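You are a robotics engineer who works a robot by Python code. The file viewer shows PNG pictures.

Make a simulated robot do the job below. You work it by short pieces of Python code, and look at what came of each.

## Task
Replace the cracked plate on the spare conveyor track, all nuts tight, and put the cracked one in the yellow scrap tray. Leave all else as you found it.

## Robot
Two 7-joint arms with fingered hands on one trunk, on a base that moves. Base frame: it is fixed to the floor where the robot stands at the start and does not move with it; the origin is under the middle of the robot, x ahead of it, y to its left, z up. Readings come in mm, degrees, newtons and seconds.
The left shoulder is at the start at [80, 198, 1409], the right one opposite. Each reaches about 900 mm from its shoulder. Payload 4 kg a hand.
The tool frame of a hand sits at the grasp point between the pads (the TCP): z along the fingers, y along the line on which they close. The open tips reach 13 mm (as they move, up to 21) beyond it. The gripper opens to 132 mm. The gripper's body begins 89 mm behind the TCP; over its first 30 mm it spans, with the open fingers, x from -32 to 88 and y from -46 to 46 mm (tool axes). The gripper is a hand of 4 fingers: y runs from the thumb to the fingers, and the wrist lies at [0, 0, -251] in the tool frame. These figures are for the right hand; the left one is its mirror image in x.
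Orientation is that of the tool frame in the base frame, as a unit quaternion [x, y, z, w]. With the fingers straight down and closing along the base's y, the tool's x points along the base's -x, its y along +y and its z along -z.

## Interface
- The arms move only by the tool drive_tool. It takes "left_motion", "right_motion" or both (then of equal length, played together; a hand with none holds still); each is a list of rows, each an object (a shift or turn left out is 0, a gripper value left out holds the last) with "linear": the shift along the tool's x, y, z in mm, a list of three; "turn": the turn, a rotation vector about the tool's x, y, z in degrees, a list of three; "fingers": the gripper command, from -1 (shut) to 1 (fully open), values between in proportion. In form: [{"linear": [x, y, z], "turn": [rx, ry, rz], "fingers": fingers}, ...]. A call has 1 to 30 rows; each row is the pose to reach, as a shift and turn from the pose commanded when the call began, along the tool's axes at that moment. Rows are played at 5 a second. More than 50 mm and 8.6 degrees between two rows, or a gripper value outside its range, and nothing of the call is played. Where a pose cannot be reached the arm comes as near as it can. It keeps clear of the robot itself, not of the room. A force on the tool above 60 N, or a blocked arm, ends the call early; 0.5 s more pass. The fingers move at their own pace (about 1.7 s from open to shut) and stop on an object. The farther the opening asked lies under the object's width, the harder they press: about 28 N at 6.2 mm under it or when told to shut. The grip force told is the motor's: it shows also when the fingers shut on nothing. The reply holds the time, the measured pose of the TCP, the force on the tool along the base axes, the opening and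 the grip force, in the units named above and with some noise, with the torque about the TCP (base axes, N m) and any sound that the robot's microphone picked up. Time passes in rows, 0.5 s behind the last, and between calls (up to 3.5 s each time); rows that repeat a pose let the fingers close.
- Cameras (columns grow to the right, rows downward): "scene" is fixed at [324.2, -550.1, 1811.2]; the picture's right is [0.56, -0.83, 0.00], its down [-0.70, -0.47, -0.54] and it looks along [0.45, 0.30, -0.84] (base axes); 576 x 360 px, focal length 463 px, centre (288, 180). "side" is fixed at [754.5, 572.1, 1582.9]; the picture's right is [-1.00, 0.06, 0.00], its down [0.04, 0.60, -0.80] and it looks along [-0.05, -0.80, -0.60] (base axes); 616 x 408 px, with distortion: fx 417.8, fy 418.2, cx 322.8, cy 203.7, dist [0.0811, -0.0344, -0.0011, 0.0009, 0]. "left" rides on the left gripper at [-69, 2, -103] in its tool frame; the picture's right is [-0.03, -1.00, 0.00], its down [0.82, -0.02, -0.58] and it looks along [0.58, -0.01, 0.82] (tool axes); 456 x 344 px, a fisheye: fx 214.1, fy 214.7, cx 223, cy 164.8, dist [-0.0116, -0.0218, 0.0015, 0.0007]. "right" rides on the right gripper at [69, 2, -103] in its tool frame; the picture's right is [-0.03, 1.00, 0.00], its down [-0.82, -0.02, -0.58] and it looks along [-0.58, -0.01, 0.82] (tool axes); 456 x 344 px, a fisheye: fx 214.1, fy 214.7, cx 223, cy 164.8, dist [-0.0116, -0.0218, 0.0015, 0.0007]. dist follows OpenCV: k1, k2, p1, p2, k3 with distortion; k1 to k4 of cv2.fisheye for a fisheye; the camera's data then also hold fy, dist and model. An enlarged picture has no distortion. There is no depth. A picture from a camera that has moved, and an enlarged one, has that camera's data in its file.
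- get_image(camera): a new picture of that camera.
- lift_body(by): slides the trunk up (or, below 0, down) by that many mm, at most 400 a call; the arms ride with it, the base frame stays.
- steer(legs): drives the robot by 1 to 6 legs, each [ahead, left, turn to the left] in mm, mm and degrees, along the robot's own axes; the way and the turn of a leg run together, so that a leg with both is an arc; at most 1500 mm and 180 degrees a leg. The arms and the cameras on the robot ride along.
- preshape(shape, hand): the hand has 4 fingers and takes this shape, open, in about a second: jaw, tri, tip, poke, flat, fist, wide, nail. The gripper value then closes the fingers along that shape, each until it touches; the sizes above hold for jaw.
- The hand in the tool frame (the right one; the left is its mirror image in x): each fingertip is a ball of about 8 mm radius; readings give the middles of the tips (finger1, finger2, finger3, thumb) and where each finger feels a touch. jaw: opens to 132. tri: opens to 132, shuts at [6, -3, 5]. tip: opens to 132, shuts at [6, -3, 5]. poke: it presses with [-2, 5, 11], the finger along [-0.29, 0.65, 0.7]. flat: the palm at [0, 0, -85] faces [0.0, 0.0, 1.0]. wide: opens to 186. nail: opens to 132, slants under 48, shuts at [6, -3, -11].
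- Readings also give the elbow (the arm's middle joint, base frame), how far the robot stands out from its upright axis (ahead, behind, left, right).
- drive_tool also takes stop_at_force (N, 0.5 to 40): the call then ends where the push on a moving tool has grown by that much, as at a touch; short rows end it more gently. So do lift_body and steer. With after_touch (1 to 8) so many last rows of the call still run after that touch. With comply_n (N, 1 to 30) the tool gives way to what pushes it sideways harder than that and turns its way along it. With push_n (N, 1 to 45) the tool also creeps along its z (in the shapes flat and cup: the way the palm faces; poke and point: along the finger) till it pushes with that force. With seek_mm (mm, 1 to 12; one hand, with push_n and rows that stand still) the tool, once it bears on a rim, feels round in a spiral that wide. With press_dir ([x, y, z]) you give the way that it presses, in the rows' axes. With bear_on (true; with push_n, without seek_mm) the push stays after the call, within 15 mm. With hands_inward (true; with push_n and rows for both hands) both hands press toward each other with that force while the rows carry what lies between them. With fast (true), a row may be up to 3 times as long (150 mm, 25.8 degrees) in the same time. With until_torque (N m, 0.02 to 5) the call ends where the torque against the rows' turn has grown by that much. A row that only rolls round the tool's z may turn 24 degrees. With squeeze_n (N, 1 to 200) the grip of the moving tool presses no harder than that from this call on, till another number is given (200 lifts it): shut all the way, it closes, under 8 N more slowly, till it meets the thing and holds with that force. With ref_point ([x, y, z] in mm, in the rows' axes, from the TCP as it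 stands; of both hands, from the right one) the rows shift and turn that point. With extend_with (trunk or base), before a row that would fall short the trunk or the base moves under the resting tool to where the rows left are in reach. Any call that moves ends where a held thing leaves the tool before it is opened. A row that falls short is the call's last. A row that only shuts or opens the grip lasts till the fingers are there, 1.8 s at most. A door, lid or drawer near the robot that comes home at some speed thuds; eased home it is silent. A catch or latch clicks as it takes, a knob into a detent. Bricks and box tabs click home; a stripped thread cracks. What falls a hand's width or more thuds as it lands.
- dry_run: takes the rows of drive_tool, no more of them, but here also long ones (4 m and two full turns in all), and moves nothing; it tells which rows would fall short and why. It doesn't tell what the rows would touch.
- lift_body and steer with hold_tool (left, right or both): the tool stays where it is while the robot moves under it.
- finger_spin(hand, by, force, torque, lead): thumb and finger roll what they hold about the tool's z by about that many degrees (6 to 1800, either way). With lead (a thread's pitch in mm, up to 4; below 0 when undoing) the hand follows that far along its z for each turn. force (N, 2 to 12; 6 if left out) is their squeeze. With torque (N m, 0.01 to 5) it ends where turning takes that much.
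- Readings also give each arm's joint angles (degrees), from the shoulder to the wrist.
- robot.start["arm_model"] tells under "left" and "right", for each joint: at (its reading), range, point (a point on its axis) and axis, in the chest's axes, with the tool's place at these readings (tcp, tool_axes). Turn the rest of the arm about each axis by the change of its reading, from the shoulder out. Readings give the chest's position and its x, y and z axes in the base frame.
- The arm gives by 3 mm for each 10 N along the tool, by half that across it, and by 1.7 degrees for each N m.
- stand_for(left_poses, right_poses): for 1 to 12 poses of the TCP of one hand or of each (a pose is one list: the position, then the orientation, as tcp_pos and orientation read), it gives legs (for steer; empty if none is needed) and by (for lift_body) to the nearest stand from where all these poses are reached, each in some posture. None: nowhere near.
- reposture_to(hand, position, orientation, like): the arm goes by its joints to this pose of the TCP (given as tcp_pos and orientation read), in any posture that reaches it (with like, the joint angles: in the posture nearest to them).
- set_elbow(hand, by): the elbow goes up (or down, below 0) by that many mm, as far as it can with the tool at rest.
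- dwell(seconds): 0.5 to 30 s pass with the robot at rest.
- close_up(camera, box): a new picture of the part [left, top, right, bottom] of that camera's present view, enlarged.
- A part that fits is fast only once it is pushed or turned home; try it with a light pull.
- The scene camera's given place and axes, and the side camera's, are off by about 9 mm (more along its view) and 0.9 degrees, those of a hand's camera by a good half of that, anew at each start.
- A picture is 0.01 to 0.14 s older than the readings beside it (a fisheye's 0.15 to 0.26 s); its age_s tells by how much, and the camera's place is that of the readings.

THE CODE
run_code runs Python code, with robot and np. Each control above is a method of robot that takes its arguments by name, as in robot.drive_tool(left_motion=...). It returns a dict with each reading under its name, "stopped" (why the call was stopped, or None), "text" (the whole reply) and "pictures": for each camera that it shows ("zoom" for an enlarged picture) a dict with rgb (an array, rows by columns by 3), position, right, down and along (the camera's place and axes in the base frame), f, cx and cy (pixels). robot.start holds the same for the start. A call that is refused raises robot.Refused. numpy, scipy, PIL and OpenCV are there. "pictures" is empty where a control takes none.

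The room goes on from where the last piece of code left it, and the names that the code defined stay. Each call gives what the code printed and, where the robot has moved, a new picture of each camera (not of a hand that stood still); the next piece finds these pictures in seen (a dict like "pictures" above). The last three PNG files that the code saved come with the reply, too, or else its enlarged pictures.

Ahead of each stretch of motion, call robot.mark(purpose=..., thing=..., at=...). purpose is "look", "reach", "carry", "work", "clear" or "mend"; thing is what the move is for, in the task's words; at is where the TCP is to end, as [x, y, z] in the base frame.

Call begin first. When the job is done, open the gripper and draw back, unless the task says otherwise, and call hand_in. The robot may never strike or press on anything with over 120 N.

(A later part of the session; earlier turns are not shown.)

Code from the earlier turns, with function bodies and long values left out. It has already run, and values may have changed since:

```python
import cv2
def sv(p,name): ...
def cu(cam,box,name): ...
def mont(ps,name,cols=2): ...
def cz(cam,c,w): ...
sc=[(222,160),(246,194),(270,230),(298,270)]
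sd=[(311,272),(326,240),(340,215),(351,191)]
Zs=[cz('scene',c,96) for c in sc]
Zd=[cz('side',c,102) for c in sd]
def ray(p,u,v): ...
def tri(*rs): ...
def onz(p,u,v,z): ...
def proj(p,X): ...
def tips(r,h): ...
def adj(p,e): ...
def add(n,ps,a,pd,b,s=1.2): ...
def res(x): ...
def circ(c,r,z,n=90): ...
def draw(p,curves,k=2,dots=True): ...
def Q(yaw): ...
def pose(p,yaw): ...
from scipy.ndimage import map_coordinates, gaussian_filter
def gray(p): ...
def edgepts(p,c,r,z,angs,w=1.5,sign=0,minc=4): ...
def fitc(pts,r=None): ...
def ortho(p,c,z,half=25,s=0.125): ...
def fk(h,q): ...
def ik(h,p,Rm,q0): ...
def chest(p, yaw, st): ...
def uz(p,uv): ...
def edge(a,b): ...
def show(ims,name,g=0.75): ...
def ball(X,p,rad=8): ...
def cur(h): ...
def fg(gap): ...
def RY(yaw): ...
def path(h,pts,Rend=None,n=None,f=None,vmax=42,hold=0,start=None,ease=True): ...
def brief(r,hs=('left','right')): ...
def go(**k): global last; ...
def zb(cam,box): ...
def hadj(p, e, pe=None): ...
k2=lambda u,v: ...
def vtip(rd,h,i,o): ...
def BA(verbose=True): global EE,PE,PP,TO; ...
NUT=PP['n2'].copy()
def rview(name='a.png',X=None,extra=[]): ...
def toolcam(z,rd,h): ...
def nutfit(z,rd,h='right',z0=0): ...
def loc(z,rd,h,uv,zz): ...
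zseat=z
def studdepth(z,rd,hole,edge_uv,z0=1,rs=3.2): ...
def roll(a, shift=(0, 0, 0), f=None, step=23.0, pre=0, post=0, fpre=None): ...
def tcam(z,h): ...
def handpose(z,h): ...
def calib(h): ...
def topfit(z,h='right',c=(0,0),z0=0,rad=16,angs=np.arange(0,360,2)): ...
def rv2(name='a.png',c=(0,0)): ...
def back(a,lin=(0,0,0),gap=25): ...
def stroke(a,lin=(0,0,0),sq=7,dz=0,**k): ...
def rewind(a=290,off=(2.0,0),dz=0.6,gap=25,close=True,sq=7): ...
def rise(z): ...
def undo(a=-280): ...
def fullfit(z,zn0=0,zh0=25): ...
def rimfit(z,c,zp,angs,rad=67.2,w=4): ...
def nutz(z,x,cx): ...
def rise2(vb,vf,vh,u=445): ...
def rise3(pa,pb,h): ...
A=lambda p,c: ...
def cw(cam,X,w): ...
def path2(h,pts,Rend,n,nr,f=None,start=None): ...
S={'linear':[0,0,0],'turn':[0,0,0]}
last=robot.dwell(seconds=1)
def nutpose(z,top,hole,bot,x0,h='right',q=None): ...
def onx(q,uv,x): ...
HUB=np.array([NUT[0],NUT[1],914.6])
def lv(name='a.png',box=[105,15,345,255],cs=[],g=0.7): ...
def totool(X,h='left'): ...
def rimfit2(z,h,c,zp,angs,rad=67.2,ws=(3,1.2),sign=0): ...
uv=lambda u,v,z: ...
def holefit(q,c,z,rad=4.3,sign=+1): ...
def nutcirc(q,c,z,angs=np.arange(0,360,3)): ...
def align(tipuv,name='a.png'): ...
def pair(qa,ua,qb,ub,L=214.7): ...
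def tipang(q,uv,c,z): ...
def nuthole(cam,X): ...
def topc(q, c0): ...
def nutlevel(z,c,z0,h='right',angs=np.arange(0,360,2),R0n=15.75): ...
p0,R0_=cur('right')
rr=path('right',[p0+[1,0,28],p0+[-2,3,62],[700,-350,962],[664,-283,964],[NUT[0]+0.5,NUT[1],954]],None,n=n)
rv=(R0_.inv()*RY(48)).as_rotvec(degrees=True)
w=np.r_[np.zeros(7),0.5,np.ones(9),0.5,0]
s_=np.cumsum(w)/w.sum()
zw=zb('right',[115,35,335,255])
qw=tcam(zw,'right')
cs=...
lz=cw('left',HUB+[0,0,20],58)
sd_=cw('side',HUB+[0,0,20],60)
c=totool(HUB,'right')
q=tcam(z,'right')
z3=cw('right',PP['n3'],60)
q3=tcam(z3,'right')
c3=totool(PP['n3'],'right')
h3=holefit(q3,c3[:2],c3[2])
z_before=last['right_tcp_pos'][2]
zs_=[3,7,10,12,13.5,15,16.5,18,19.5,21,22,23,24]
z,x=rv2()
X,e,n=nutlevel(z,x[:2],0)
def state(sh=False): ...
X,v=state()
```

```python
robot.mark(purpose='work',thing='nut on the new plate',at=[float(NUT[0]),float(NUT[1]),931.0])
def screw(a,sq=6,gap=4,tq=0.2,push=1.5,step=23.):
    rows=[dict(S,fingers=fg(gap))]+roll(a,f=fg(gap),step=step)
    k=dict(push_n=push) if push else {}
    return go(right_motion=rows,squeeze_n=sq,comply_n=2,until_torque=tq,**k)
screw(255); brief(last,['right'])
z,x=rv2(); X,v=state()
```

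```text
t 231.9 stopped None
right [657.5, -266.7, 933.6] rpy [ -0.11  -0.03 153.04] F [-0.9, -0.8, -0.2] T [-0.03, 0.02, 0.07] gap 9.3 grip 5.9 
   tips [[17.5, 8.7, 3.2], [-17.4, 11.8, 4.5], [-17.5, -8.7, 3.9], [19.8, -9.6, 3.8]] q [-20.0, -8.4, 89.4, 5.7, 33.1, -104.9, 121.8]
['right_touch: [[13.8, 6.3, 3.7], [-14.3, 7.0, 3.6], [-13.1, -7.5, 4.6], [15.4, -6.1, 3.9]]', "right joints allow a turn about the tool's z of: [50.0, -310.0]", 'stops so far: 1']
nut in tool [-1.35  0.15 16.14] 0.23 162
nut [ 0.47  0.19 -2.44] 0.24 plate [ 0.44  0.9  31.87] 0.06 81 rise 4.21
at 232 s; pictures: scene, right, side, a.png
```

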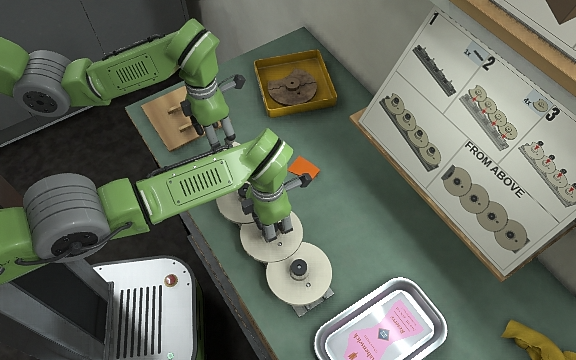

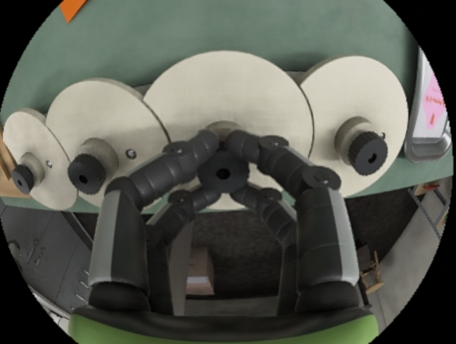

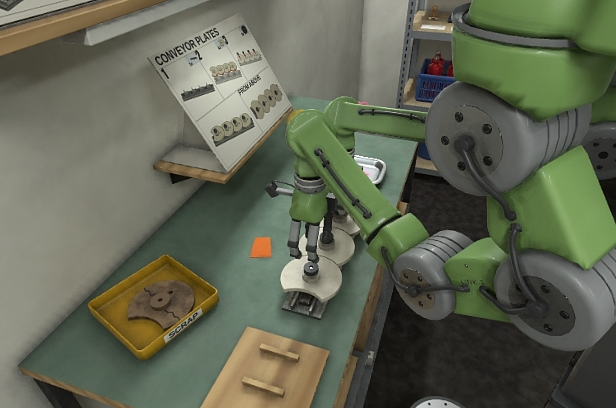

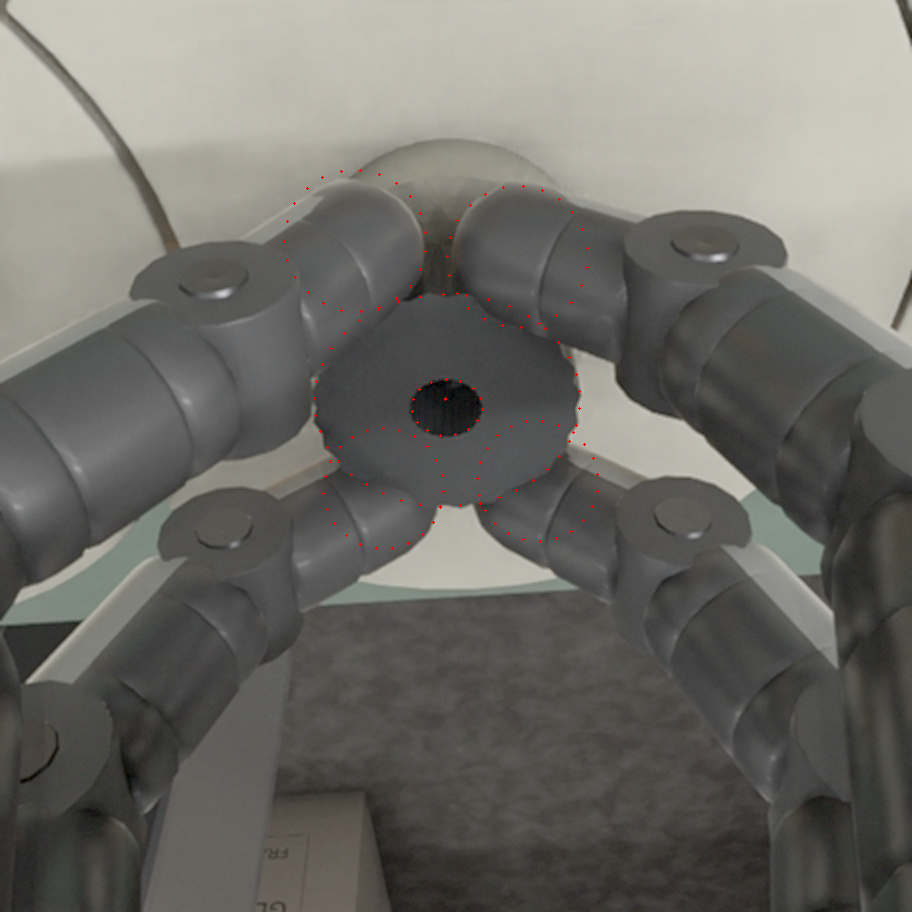

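```python
def wind(a,dz=0,gap=25):
    rows=[dict(S,fingers=fg(gap))]+roll(a,shift=(0,0,dz),f=fg(gap))
    return go(right_motion=rows)
def screw2(a,X,sq=6,gap=4,tq=0.2,step=23.,zt=-1.5):
    lin=[float(np.clip(X[0]*0.8,-2.5,2.5)),float(np.clip(X[1]*0.8,-2.5,2.5)),float(np.clip(X[2]-zt,-2,2))]
    rows=[{'linear':lin,'turn':[0,0,0],'fingers':fg(18)},{'linear':lin,'turn':[0,0,0],'fingers':fg(gap)},{'linear':lin,'turn':[0,0,0],'fingers':fg(gap)}]
    for q_ in roll(a,f=fg(gap),step=step):
        q_['linear']=list(lin); rows.append(q_)
    return go(right_motion=rows,squeeze_n=sq,comply_n=2,until_torque=tq)
wind(-280,0); brief(last,['right']); X,v=state(); z,x=rv2('a.png')
screw2(280,X,sq=8,zt=-2); brief(last,['right']); X,v=state(); z,x=rv2('b.png')
```

```text
t 236.4 stopped None
right [657.5, -266.7, 932.9] rpy [-0.04 -0.25 72.69] F [0.3, -0.7, -0.4] T [0.02, 0.02, 0.0] gap 24.6 grip 0.0 
   tips [[17.5, 20.4, 5.1], [-18.0, 20.3, 6.3], [-17.5, -20.0, 4.6], [17.4, -19.5, 4.7]] q [-19.9, -5.6, 61.4, 45.4, 44.8, -126.1, -146.5]
["right joints allow a turn about the tool's z of: [330.0, -30.0]", 'stops so far: 1']
nut [ 0.96 -0.35 -3.42] 0.18 plate [ 0.99 -0.3  31.71] 0.04 75 rise 5.03
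nut in tool [-1.67 -0.43 16.25] 0.17 174
t 240.9 stopped None
right [657.0, -268.5, 932.6] rpy [ -0.05   0.22 152.82] F [-1.2, -0.8, -0.9] T [0.02, 0.05, 0.05] gap 7.5 grip 8.0 
   tips [[19.1, 10.3, 2.7], [-18.6, 10.1, 5.0], [-17.5, -9.9, 4.2], [20.1, -8.2, 3.9]] q [-19.9, -8.3, 91.8, 2.3, 32.3, -103.2, 121.2]
['right_touch: [[13.2, 7.3, 2.9], [-14.1, 6.7, 5.0], [-13.0, -8.7, 3.7], [14.0, -6.9, 2.8]]', "right joints allow a turn about the tool's z of: [50.0, -310.0]", 'stops so far: 1']
nut [-0.7  -0.6  -0.95] 0.33 plate [ 0.03 -0.14 30.94] 0.07 81 rise 1.79
nut in tool [-1.11 -0.48 15.98] 0.38 152
at 241 s; pictures: scene, side, a.png, b.png
```

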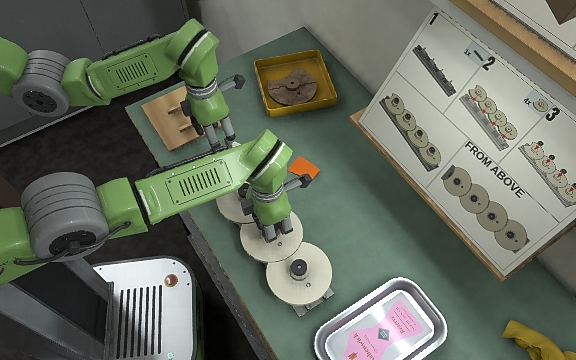

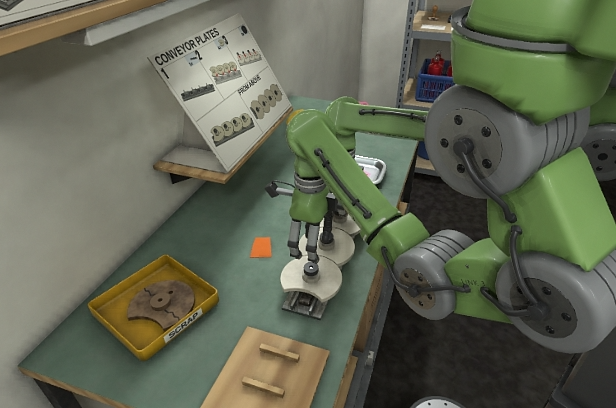

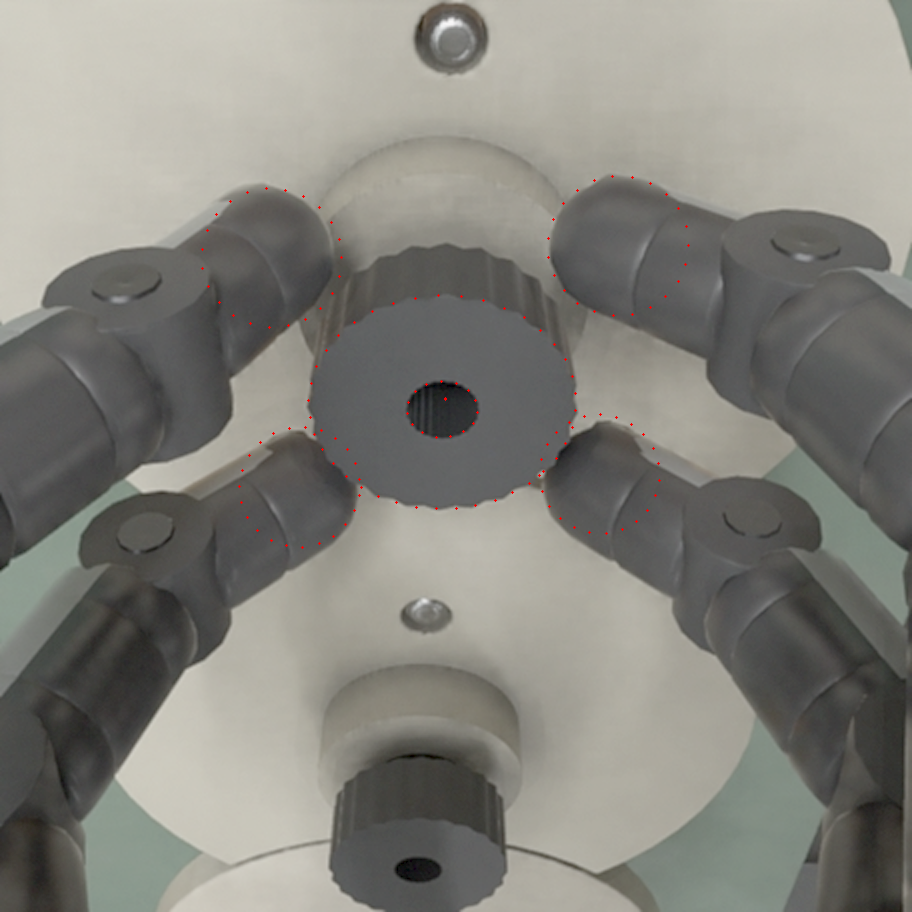

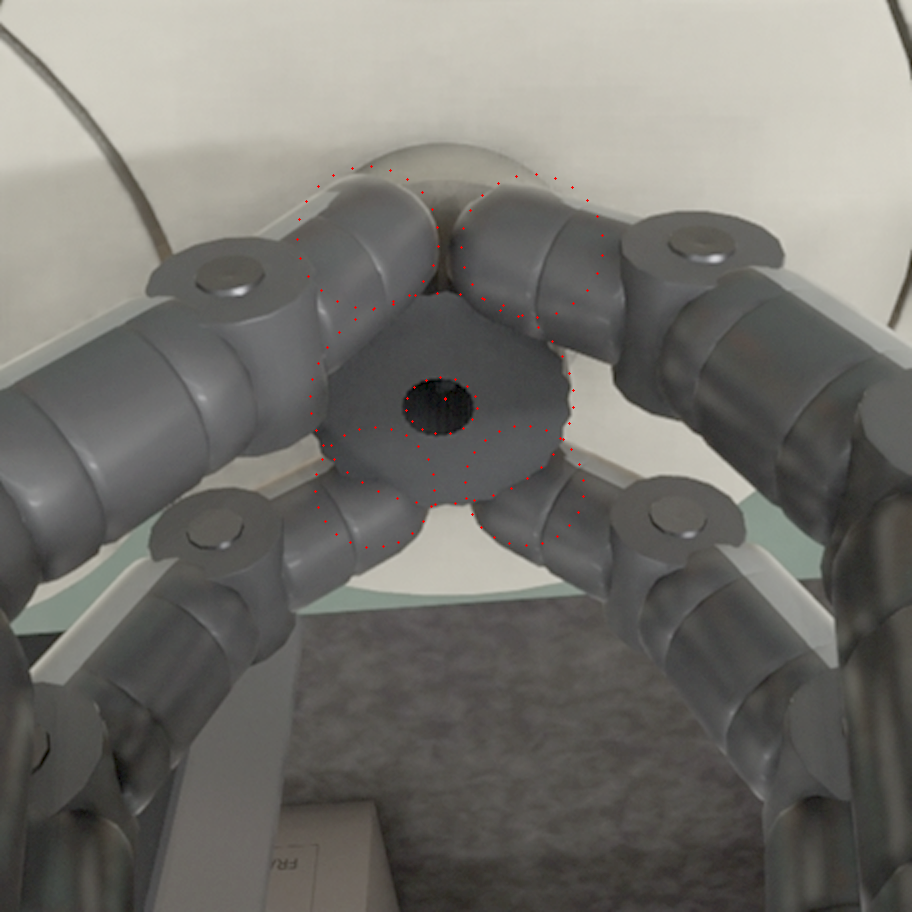

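```python
for i in range(3):
    wind(-283 if i==0 else -275,0); X,v=state(); r_open=v[2]-X[2]-30.1
    if i==2: z,x=rv2('a.png')
    screw2(275,X,sq=8,zt=-2.2); brief(last,['right'])
    if last['stopped']: break
z,x=rv2('b.png')
```

```text
nut [ 1.19 -0.57 -1.18] 0.19 plate [ 0.96 -0.27 33.35] 0.04 75 rise 4.44
t 250.1 stopped None
right [657.9, -267.4, 931.4] rpy [ -0.11  -0.02 160.66] F [2.7, 0.2, -0.2] T [-0.01, -0.01, 0.04] gap 9.8 grip 7.9 
   tips [[18.0, 8.3, 3.5], [-17.8, 13.8, 4.1], [-18.3, -12.6, 5.0], [19.1, -8.7, 3.4]] q [-20.0, -7.9, 92.4, 1.2, 32.4, -103.4, 113.5]
['right_touch: [[13.1, 6.4, 3.4], [-13.6, 9.8, 3.7], [-13.7, -7.7, 3.9], [13.5, -5.3, 2.8]]', "right joints allow a turn about the tool's z of: [50.0, -300.0]", 'stops so far: 1']
nut [ 0.92 -0.32 -1.06] 0.22 plate [ 0.85 -0.17 32.37] 0.04 75 rise 3.33
t 258.6 stopped None
right [657.0, -267.5, 930.9] rpy [  0.     0.   160.55] F [-0.1, -1.8, 0.3] T [0.02, -0.02, 0.03] gap 10.4 grip 6.0 
   tips [[18.3, 9.0, 4.1], [-18.6, 10.6, 3.9], [-18.0, -10.4, 3.7], [19.2, -11.6, 4.4]] q [-20.0, -8.0, 92.8, 1.2, 32.5, -103.7, 113.6]
['right_touch: [[14.3, 5.4, 3.5], [-14.2, 7.3, 4.5], [-14.2, -7.8, 3.1], [13.7, -8.0, 5.3]]', "right joints allow a turn about the tool's z of: [50.0, -300.0]", 'stops so far: 1']
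nut [ 1.13  0.1  -1.64] 0.19 plate [ 0.92  0.08 30.96] 0.04 75 rise 2.5
nut in tool [-0.1   0.07 16.01] 0.21 177
t 267.7 stopped None
right [656.9, -268.3, 930.9] rpy [ -0.11  -0.02 160.66] F [0.8, 0.8, 0.1] T [0.0, 0.0, 0.03] gap 5.7 grip 6.0 
   tips [[17.3, 8.2, 4.3], [-18.4, 12.1, 4.7], [-17.6, -10.8, 4.6], [19.1, -7.1, 4.4]] q [-20.0, -7.9, 92.6, 1.2, 32.4, -103.6, 113.4]
['right_touch: [[12.7, 6.0, 3.8], [-13.3, 9.1, 4.9], [-13.4, -9.1, 5.3], [12.8, -4.9, 3.9]]', "right joints allow a turn about the tool's z of: [50.0, -300.0]", 'stops so far: 1']
nut in tool [-1.41  0.13 15.94] 0.3 164
at 268 s; pictures: scene, right, side, a.png, b.png
```

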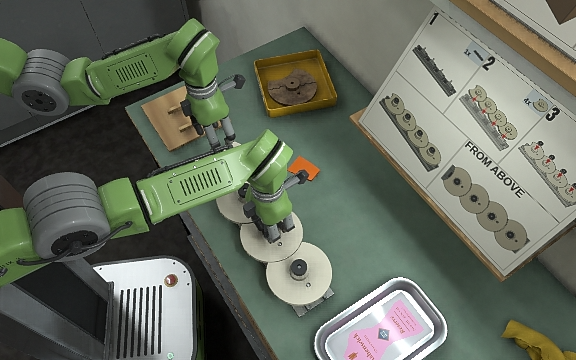

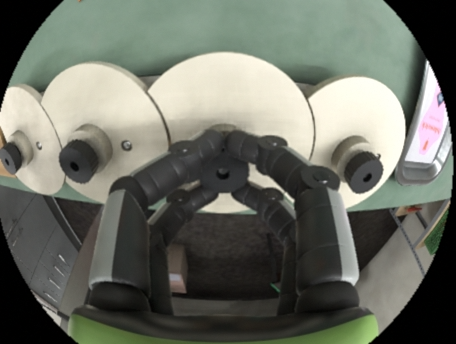

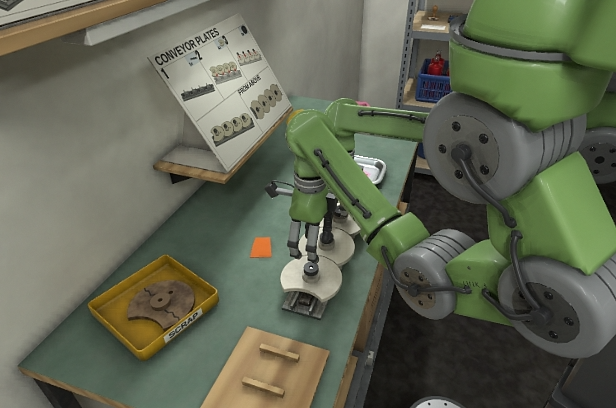

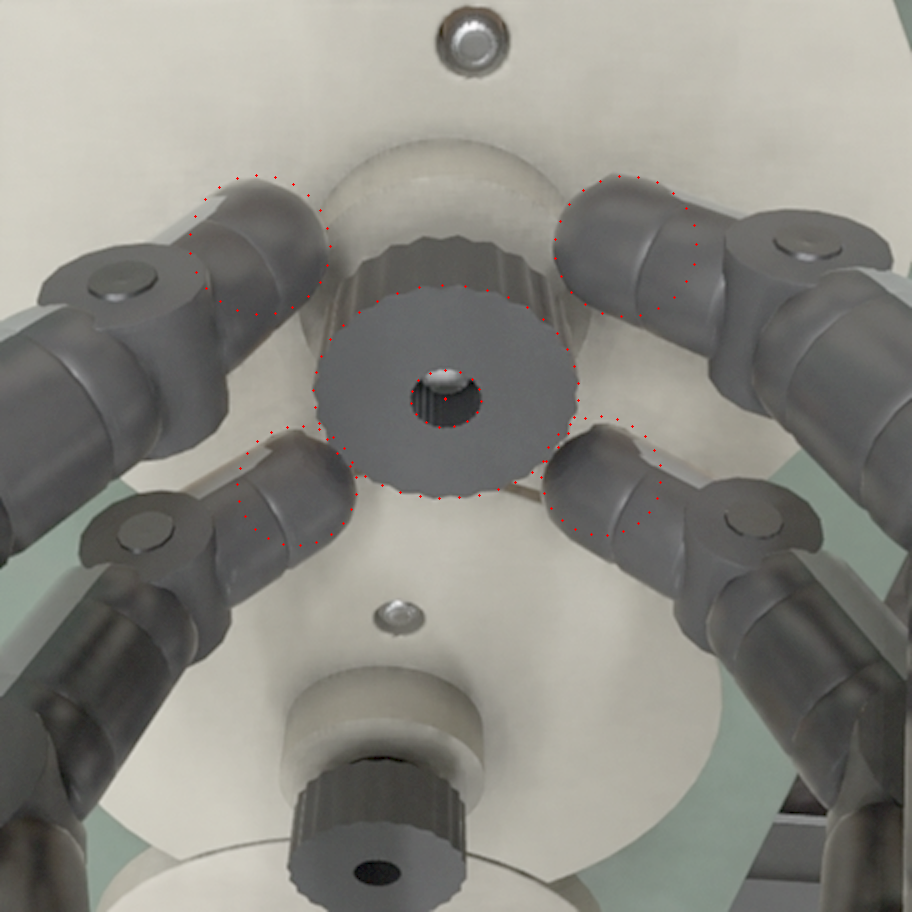

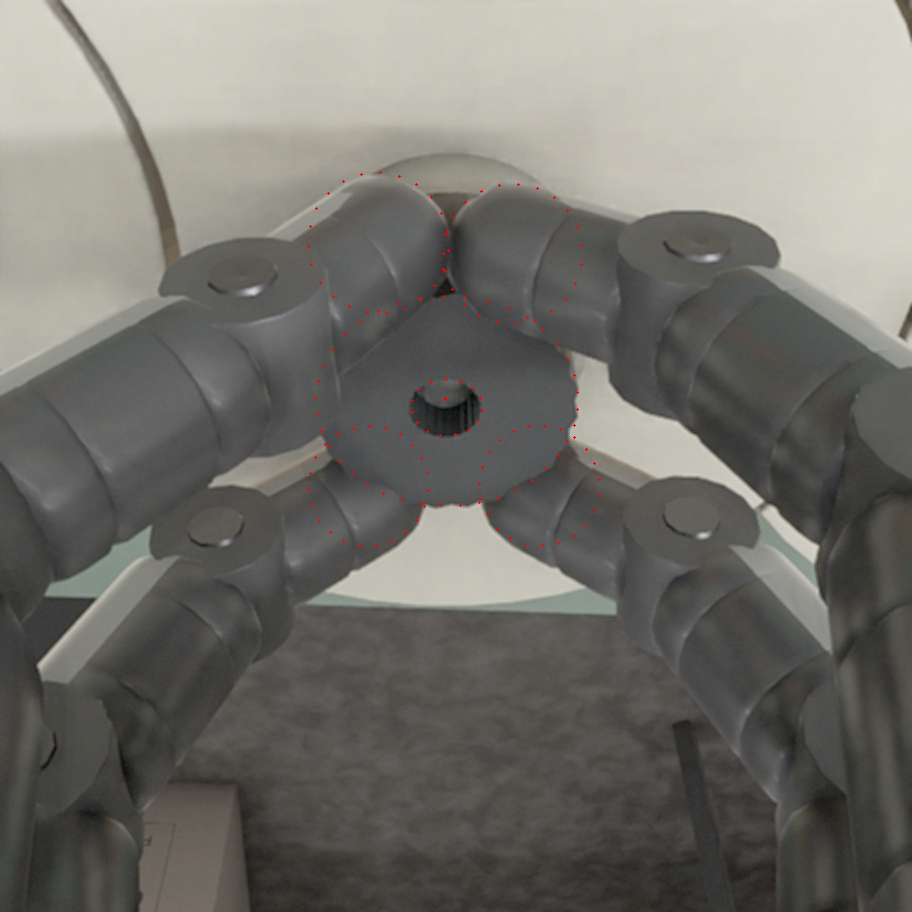

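```python
wind(-275,0); X,v=state(); z,x=rv2('a.png')
screw2(275,X,sq=12,gap=0,tq=0.2,step=13.,zt=-1.8); brief(last,['right'])
z,x=rv2('b.png')
```

```text
nut [ 0.97 -0.11 -1.62] 0.18 plate [ 0.69  0.08 30.23] 0.04 75 rise 1.75
nut in tool [-0.24 -0.14 15.99] 0.19 170
t 276.4 stopped stopped in row 18 (right hand): the torque grew by the amount asked; the commanded pose is now the measured one
right [658.9, -265.7, 930.0] rpy [  0.33   0.14 -83.68] F [4.9, -0.6, -0.1] T [-0.01, -0.07, 0.02] gap 0.3 grip 11.7 
   tips [[18.0, 7.0, 3.5], [-17.7, 9.4, 5.4], [-17.8, -10.7, 3.1], [20.4, -4.4, 4.1]] q [-20.0, -9.9, 85.4, 15.4, 35.9, -110.3, 1.2]
['right_touch: [[16.0, 2.7, 3.9], [-13.9, 6.3, 4.5], [-14.3, -8.2, 3.6], -]', "right joints allow a turn about the tool's z of: [170.0, -190.0]", 'stops so far: 1', 'stopped in row 18 (right hand): the torque grew by the amount asked; the commanded pose is now the measured one']
nut in tool [-1.62 -1.07 15.85] 0.28 126
at 276 s; pictures: scene, right, side, a.png, b.png
```

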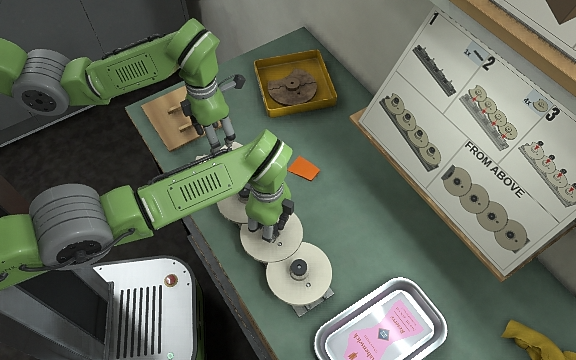

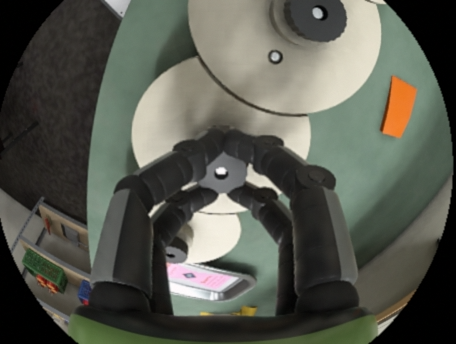

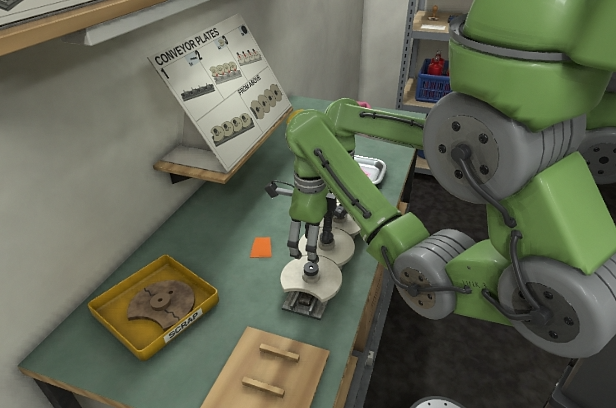

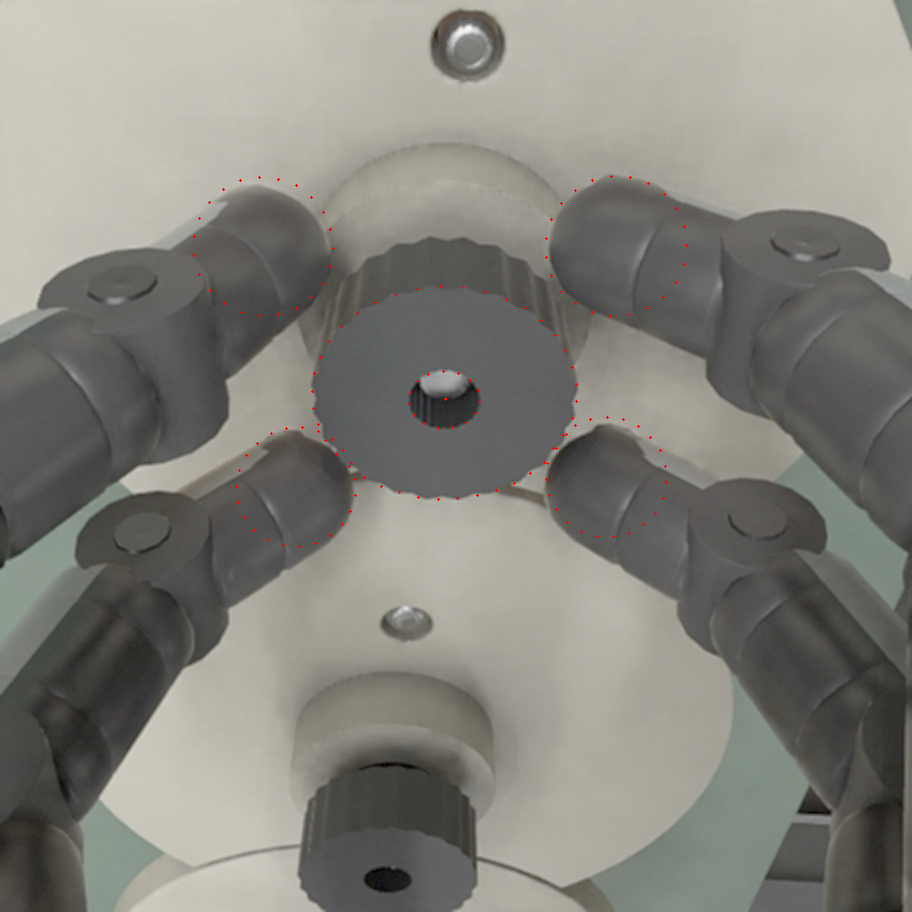

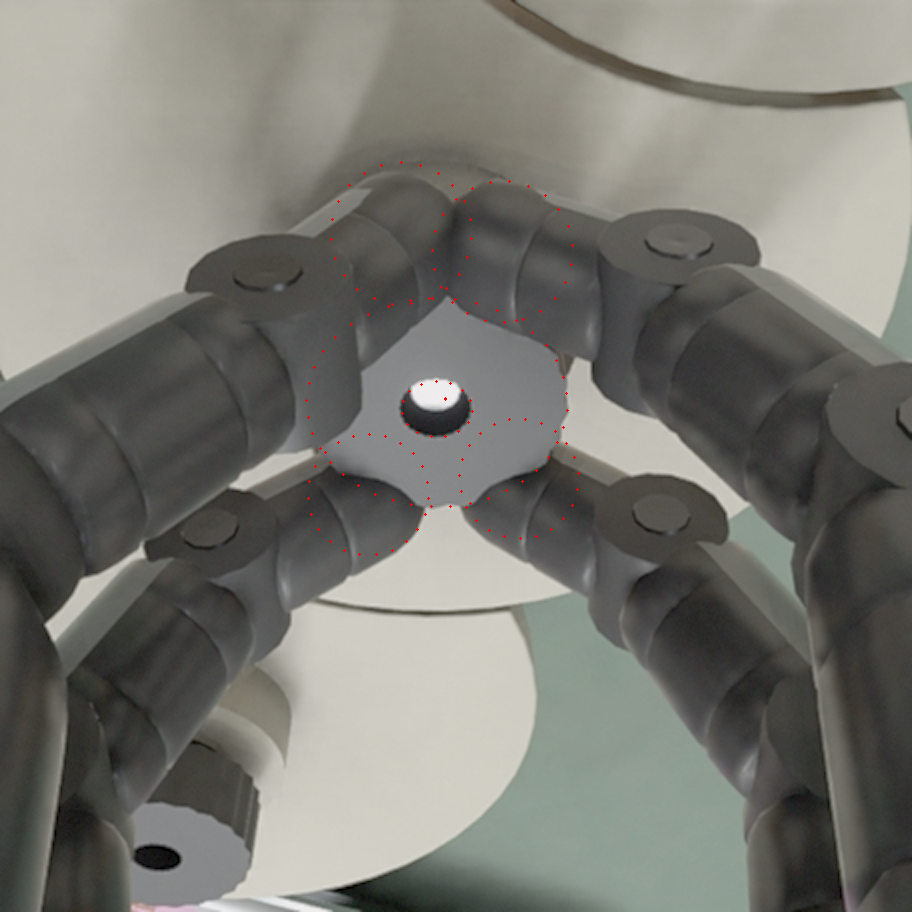

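```python
zpre=zb('right',[190,135,255,200]); ypre=last['right_joint angles'][6]
rows=[dict(S,fingers=-1)]+[{'linear':[0,0,0],'turn':[0,0,float(a)],'fingers':-1} for a in np.arange(3,46,3.)]
go(right_motion=rows,squeeze_n=22,until_torque=0.5); brief(last,['right'])
zpost=zb('right',[190,135,255,200]); show([draw(zpre,[],1),draw(zpost,[],1)],'a.png',0.5)
```

```text
t 282.1 stopped stopped in row 13 (right hand): the torque grew by the amount asked; the commanded pose is now the measured one
right [657.2, -267.4, 929.8] rpy [   0.37    0.58 -115.16] F [1.5, -3.4, -0.1] T [0.12, -0.04, 0.35] gap 0.0 grip 22.2 
   tips [[18.5, 6.5, 3.7], [-18.1, 3.0, 4.4], [-18.0, -5.8, 2.9], [21.3, 0.2, 1.5]] q [-19.6, -10.0, 83.7, 17.9, 36.7, -111.1, 32.6]
['right_touch: [[15.6, 5.2, 3.6], [-13.5, 2.7, 5.3], [-13.9, -5.6, 4.9], -]', "right joints allow a turn about the tool's z of: [140.0, -220.0]", 'stops so far: 1', 'stopped in row 13 (right hand): the torque grew by the amount asked; the commanded pose is now the measured one']
at 282 s; pictures: scene, right, side, a.png
```

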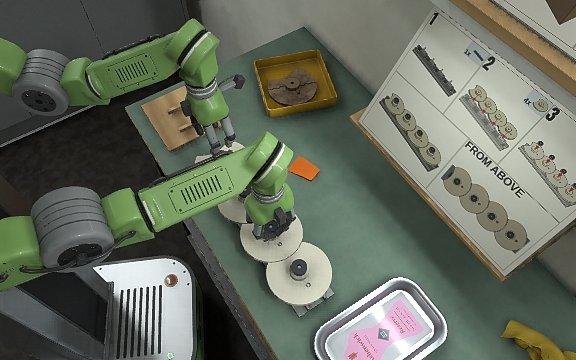

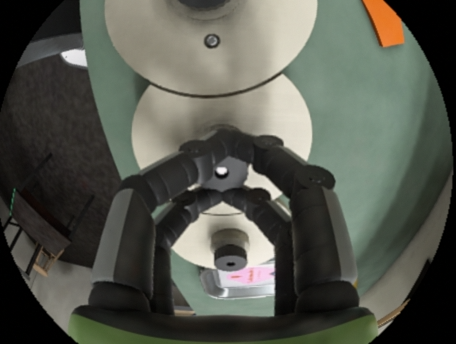

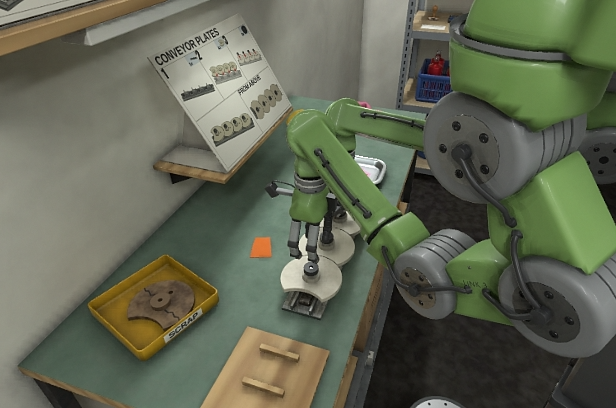

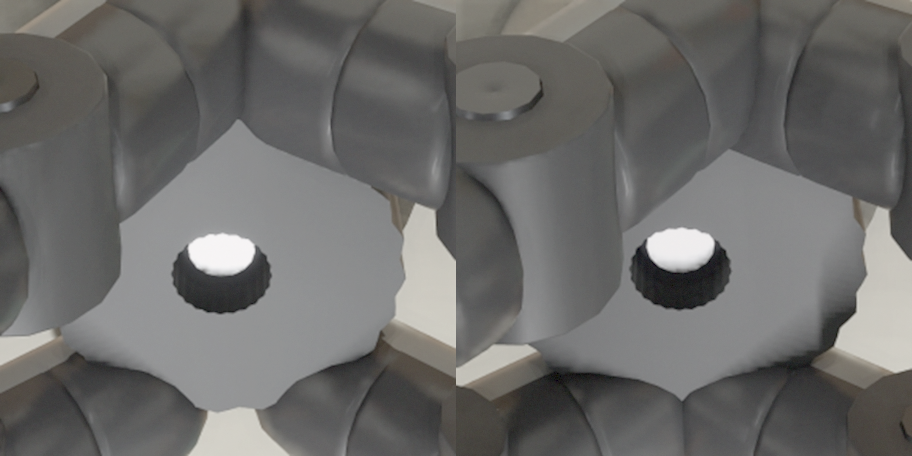

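```python
zpre=zb('right',[190,135,255,200]); rpre=last
rows=[{'linear':[0,0,0],'turn':[0,0,float(a)],'fingers':-1} for a in np.arange(2,17,2.)]; rows+=[dict(rows[-1]),dict(rows[-1])]
go(right_motion=rows,squeeze_n=22,until_torque=0.42); brief(last,['right'])
zpost=zb('right',[190,135,255,200]); show([draw(zpre,[],1),draw(zpost,[],1)],'a.png',0.5)
```

```text
t 286.6 stopped None
right [657.1, -267.7, 929.5] rpy [   0.23    0.78 -130.1 ] F [2.0, -2.6, -0.2] T [0.03, -0.03, 0.73] gap 0.0 grip 21.5 
   tips [[18.5, 6.5, 3.7], [-18.1, 3.0, 4.4], [-18.0, -5.8, 2.9], [21.3, 0.2, 1.5]] q [-19.6, -10.2, 83.3, 18.8, 36.9, -111.4, 47.7]
['left_mean force: [0.17, -0.22, -0.24]', 'right_mean force: [2.43, -3.43, -0.16]', 'right_touch: [[16.6, 4.7, 4.3], [-14.5, 2.2, 3.3], [-14.4, -4.0, 7.2], -]', "right joints allow a turn about the tool's z of: [120.0, -240.0]", 'stops so far: 1']
at 287 s; pictures: scene, right, side, a.png
```

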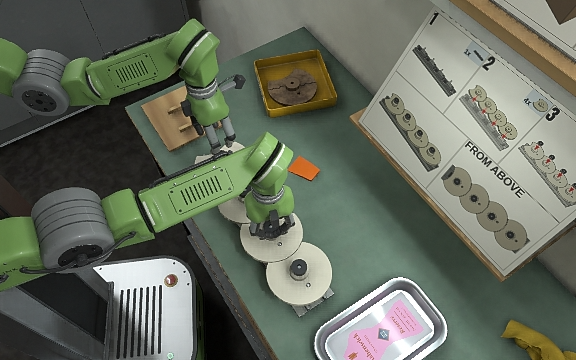

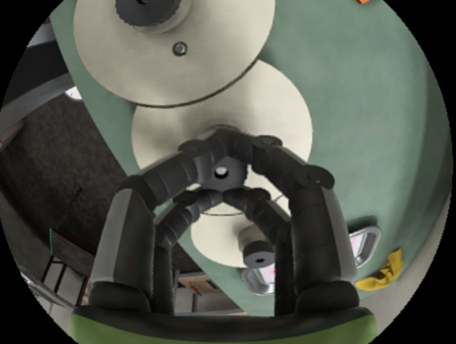

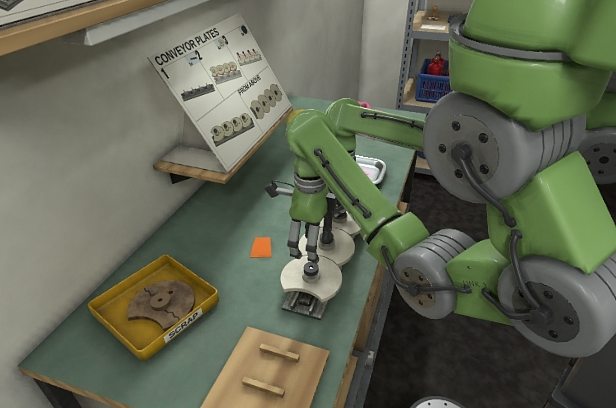

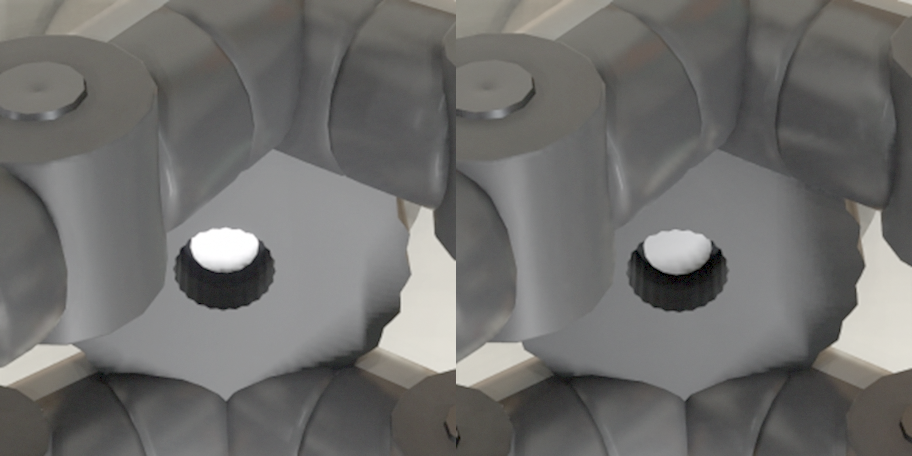

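```python
robot.mark(purpose='clear',thing='nut on the new plate',at=[float(NUT[0]),float(NUT[1]),990.0])
go(right_motion=[dict(S,fingers=fg(20)),dict(S,fingers=fg(44)),dict(S,fingers=fg(44))],squeeze_n=200); brief(last,['right'])
z=zb('right',[145,100,305,260]); X,v=state()
def crop(z,c,hw=45,k=5):
    im=z['rgb'][int(c[1])-hw//2:int(c[1])+hw//2,int(c[0])-hw//2:int(c[0])+hw//2]; return cv2.resize(im,None,fx=10,fy=10,interpolation=cv2.INTER_CUBIC)
def depth(z,X):
    q=tcam(z,'right'); g=gaussian_filter(gray(z),0.6)
    h,_,_=holefit(q,X[:2],X[2]); 
    ds=np.arange(2,7,0.02); P_=np.c_[np.full(len(ds),X[0]-3.2),np.full(len(ds),X[1]),X[2]+ds]; uv=proj(q,P_)
    val=map_coordinates(g,[uv[:,1],uv[:,0]],order=3,prefilter=False); return ds[np.argmax(np.gradient(val))]
Xs,_,_=nutlevel(zseat,(-2,-0.5),0)
print('stud depth before',depth(zseat,Xs),'now',depth(z,X),Xs,X)
show([crop(zseat,proj(tcam(zseat,'right'),Xs)[0]),crop(z,proj(tcam(z,'right'),X)[0])],'a.png',0.6); show([draw(z,[],2)],'b.png',0.6)
```

```text
t 288.5 stopped None
right [658.9, -267.3, 929.7] rpy [   0.18    0.67 -131.33] F [0.0, 0.4, -0.5] T [-0.01, 0.03, 0.02] gap 43.4 grip 0.1 
   tips [[18.3, 30.0, 4.8], [-19.0, 29.9, 4.9], [-18.0, -30.2, 5.2], [18.7, -30.5, 5.5]] q [-19.7, -10.1, 83.5, 18.5, 36.9, -111.5, 49.0]
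['left_mean force: [0.13, -0.04, 0.11]', 'right_mean force: [-0.18, -0.29, -1.17]', "right joints allow a turn about the tool's z of: [120.0, -240.0]", 'stops so far: 1']
nut [ 1.09  0.16 -2.67] 0.16 plate [-1.22  0.35 28.21] 0.09 57 rise 0.78
stud depth before 4.160000000000002 now 3.9200000000000017 [-2.54 -0.51  0.59] [ 1.09  0.16 -2.67]
at 289 s; pictures: scene, right, side, a.png, b.png
```

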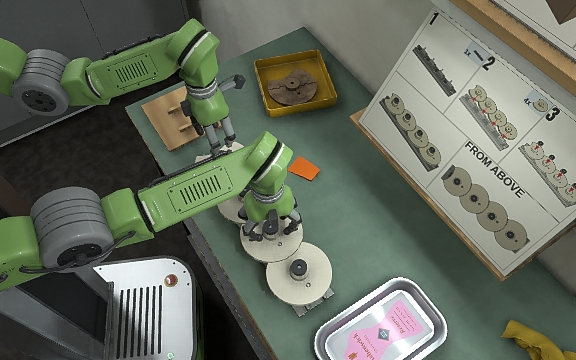

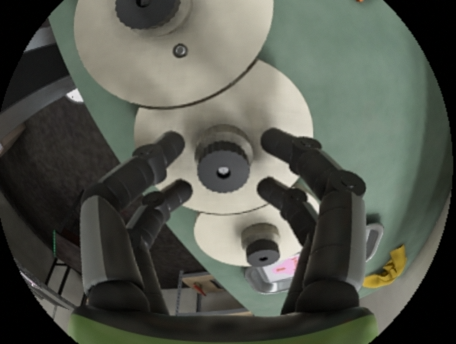

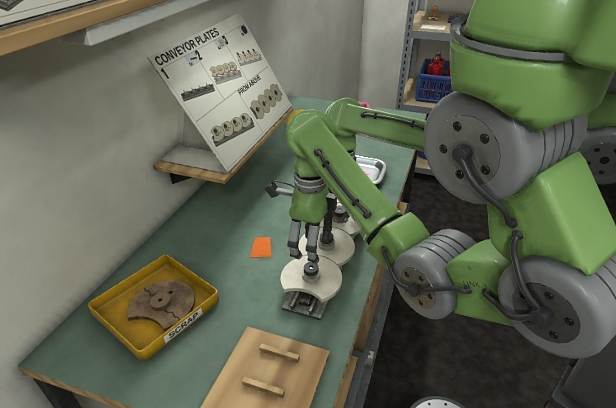

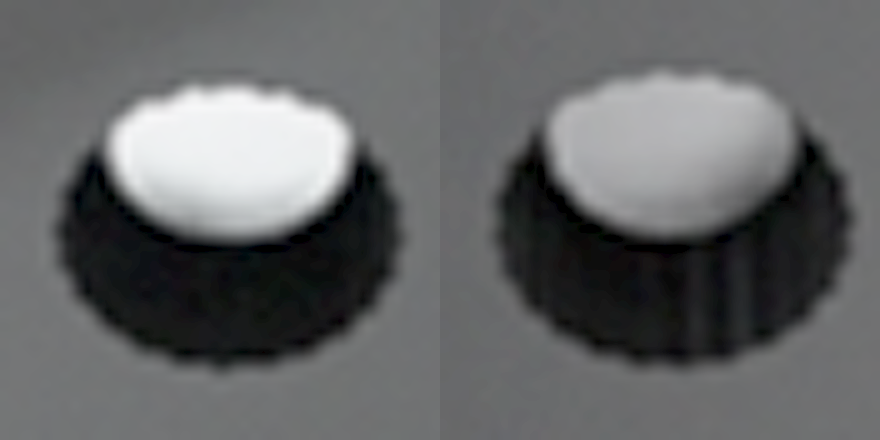

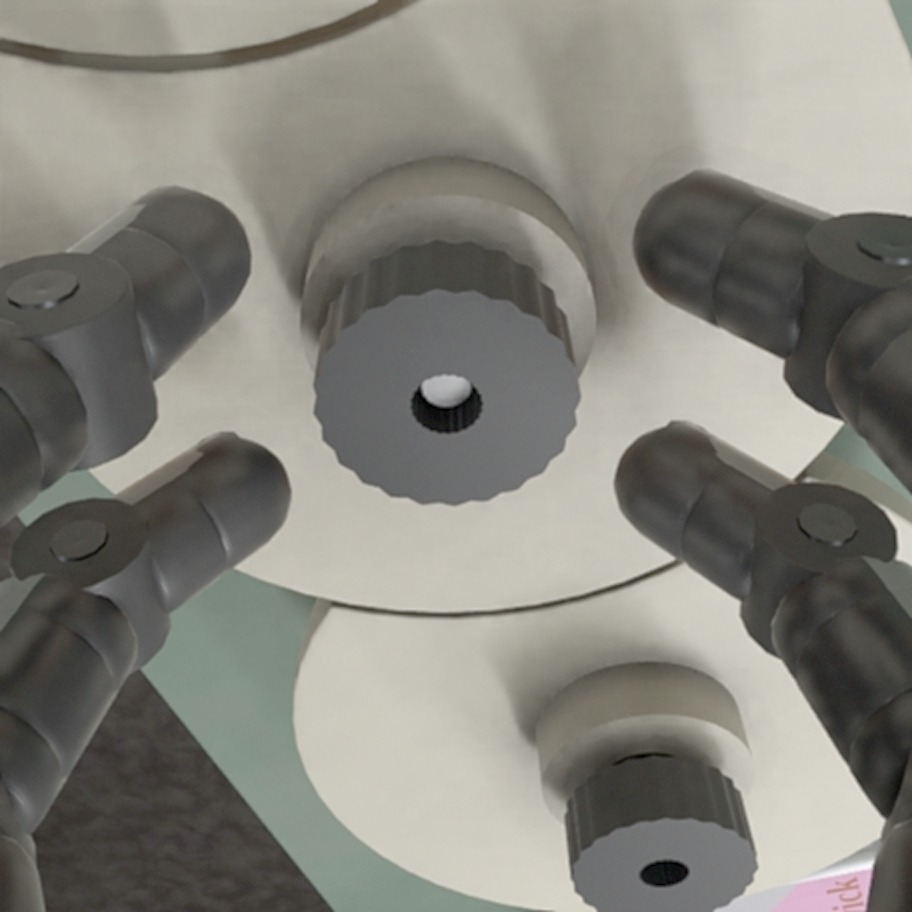

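```python
def phase(p,c,z):
    ang=np.arange(0,360,1.0); g=gaussian_filter(gray(p),0.5); out=[]
    h,_,_=holefit(p,c[:2],z)
    for a in ang:
        e=edgepts(p,h[:2],15.8,z,[a],1.2,+1,15)
        if len(e): out.append((a,np.hypot(*(e[0,:2]-h[:2]))))
    a,r_=np.array(out).T; t=np.radians(a)
    M=np.c_[np.ones(len(t)),np.cos(t),np.sin(t),np.cos(24*t),np.sin(24*t)]; k=np.linalg.lstsq(M,r_,rcond=None)[0]
    # stud depth: far edge of the stud's top along the view
    d=h[:2]-p['position'][:2]; d/=np.linalg.norm(d); ds=np.arange(0.5,8,0.02)
    uv=proj(p,np.c_[np.tile(h[:2]+3.2*d,(len(ds),1)),z-ds]); val=map_coordinates(g,[uv[:,1],uv[:,0]],order=3,prefilter=False)
    return round(np.degrees(np.arctan2(k[4],k[3]))/24,1),round(np.hypot(k[3],k[4]),2),len(t),round(ds[np.argmax(np.gradient(val))],2)
for i in range(4): print(i,phase(A(Zs[i],'scene'),PP[f'n{i}'],932.6))
```

```text
0 (np.float64(7.2), np.float64(0.17), 224, np.float64(4.12))
1 (np.float64(7.4), np.float64(0.16), 228, np.float64(4.26))
2 (np.float64(7.2), np.float64(0.21), 202, np.float64(4.54))
3 (np.float64(7.2), np.float64(0.18), 229, np.float64(4.08))
at 289 s; pictures: none, as the robot has not moved
```

```python
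p0,R0_=cur('right')
rr=path('right',[p0+[0,0,62]],None,n=5,f=(fg(44),fg(70)))
go(right_motion=rr); brief(last,['right'])
S2=cz('scene',sc[2],96); D2=cz('side',sd[2],102)
show([draw(Zs[2],[],1),draw(S2,[],1)],'a.png'); show([draw(Zd[2],[],1),draw(D2,[],1)],'b.png')
rz=zb('right',[145,40,305,200]); show([draw(rz,[],2)],'c.png')
```

```text
t 290.0 stopped None
right [656.0, -267.2, 992.3] rpy [   0.18    0.67 -131.33] F [0.0, 0.5, 0.4] T [0.01, 0.02, 0.0] gap 69.7 grip 0.0 
   tips [[18.4, 43.0, 4.8], [-18.4, 42.3, 5.1], [-17.5, -42.4, 4.9], [18.5, -42.1, 5.3]] q [-19.7, -10.9, 93.3, 16.0, 42.1, -121.0, 54.2]
["right joints allow a turn about the tool's z of: [110.0, -260.0]", 'stops so far: 1']
at 290 s; pictures: scene, right, side, a.png, b.png, c.png
```

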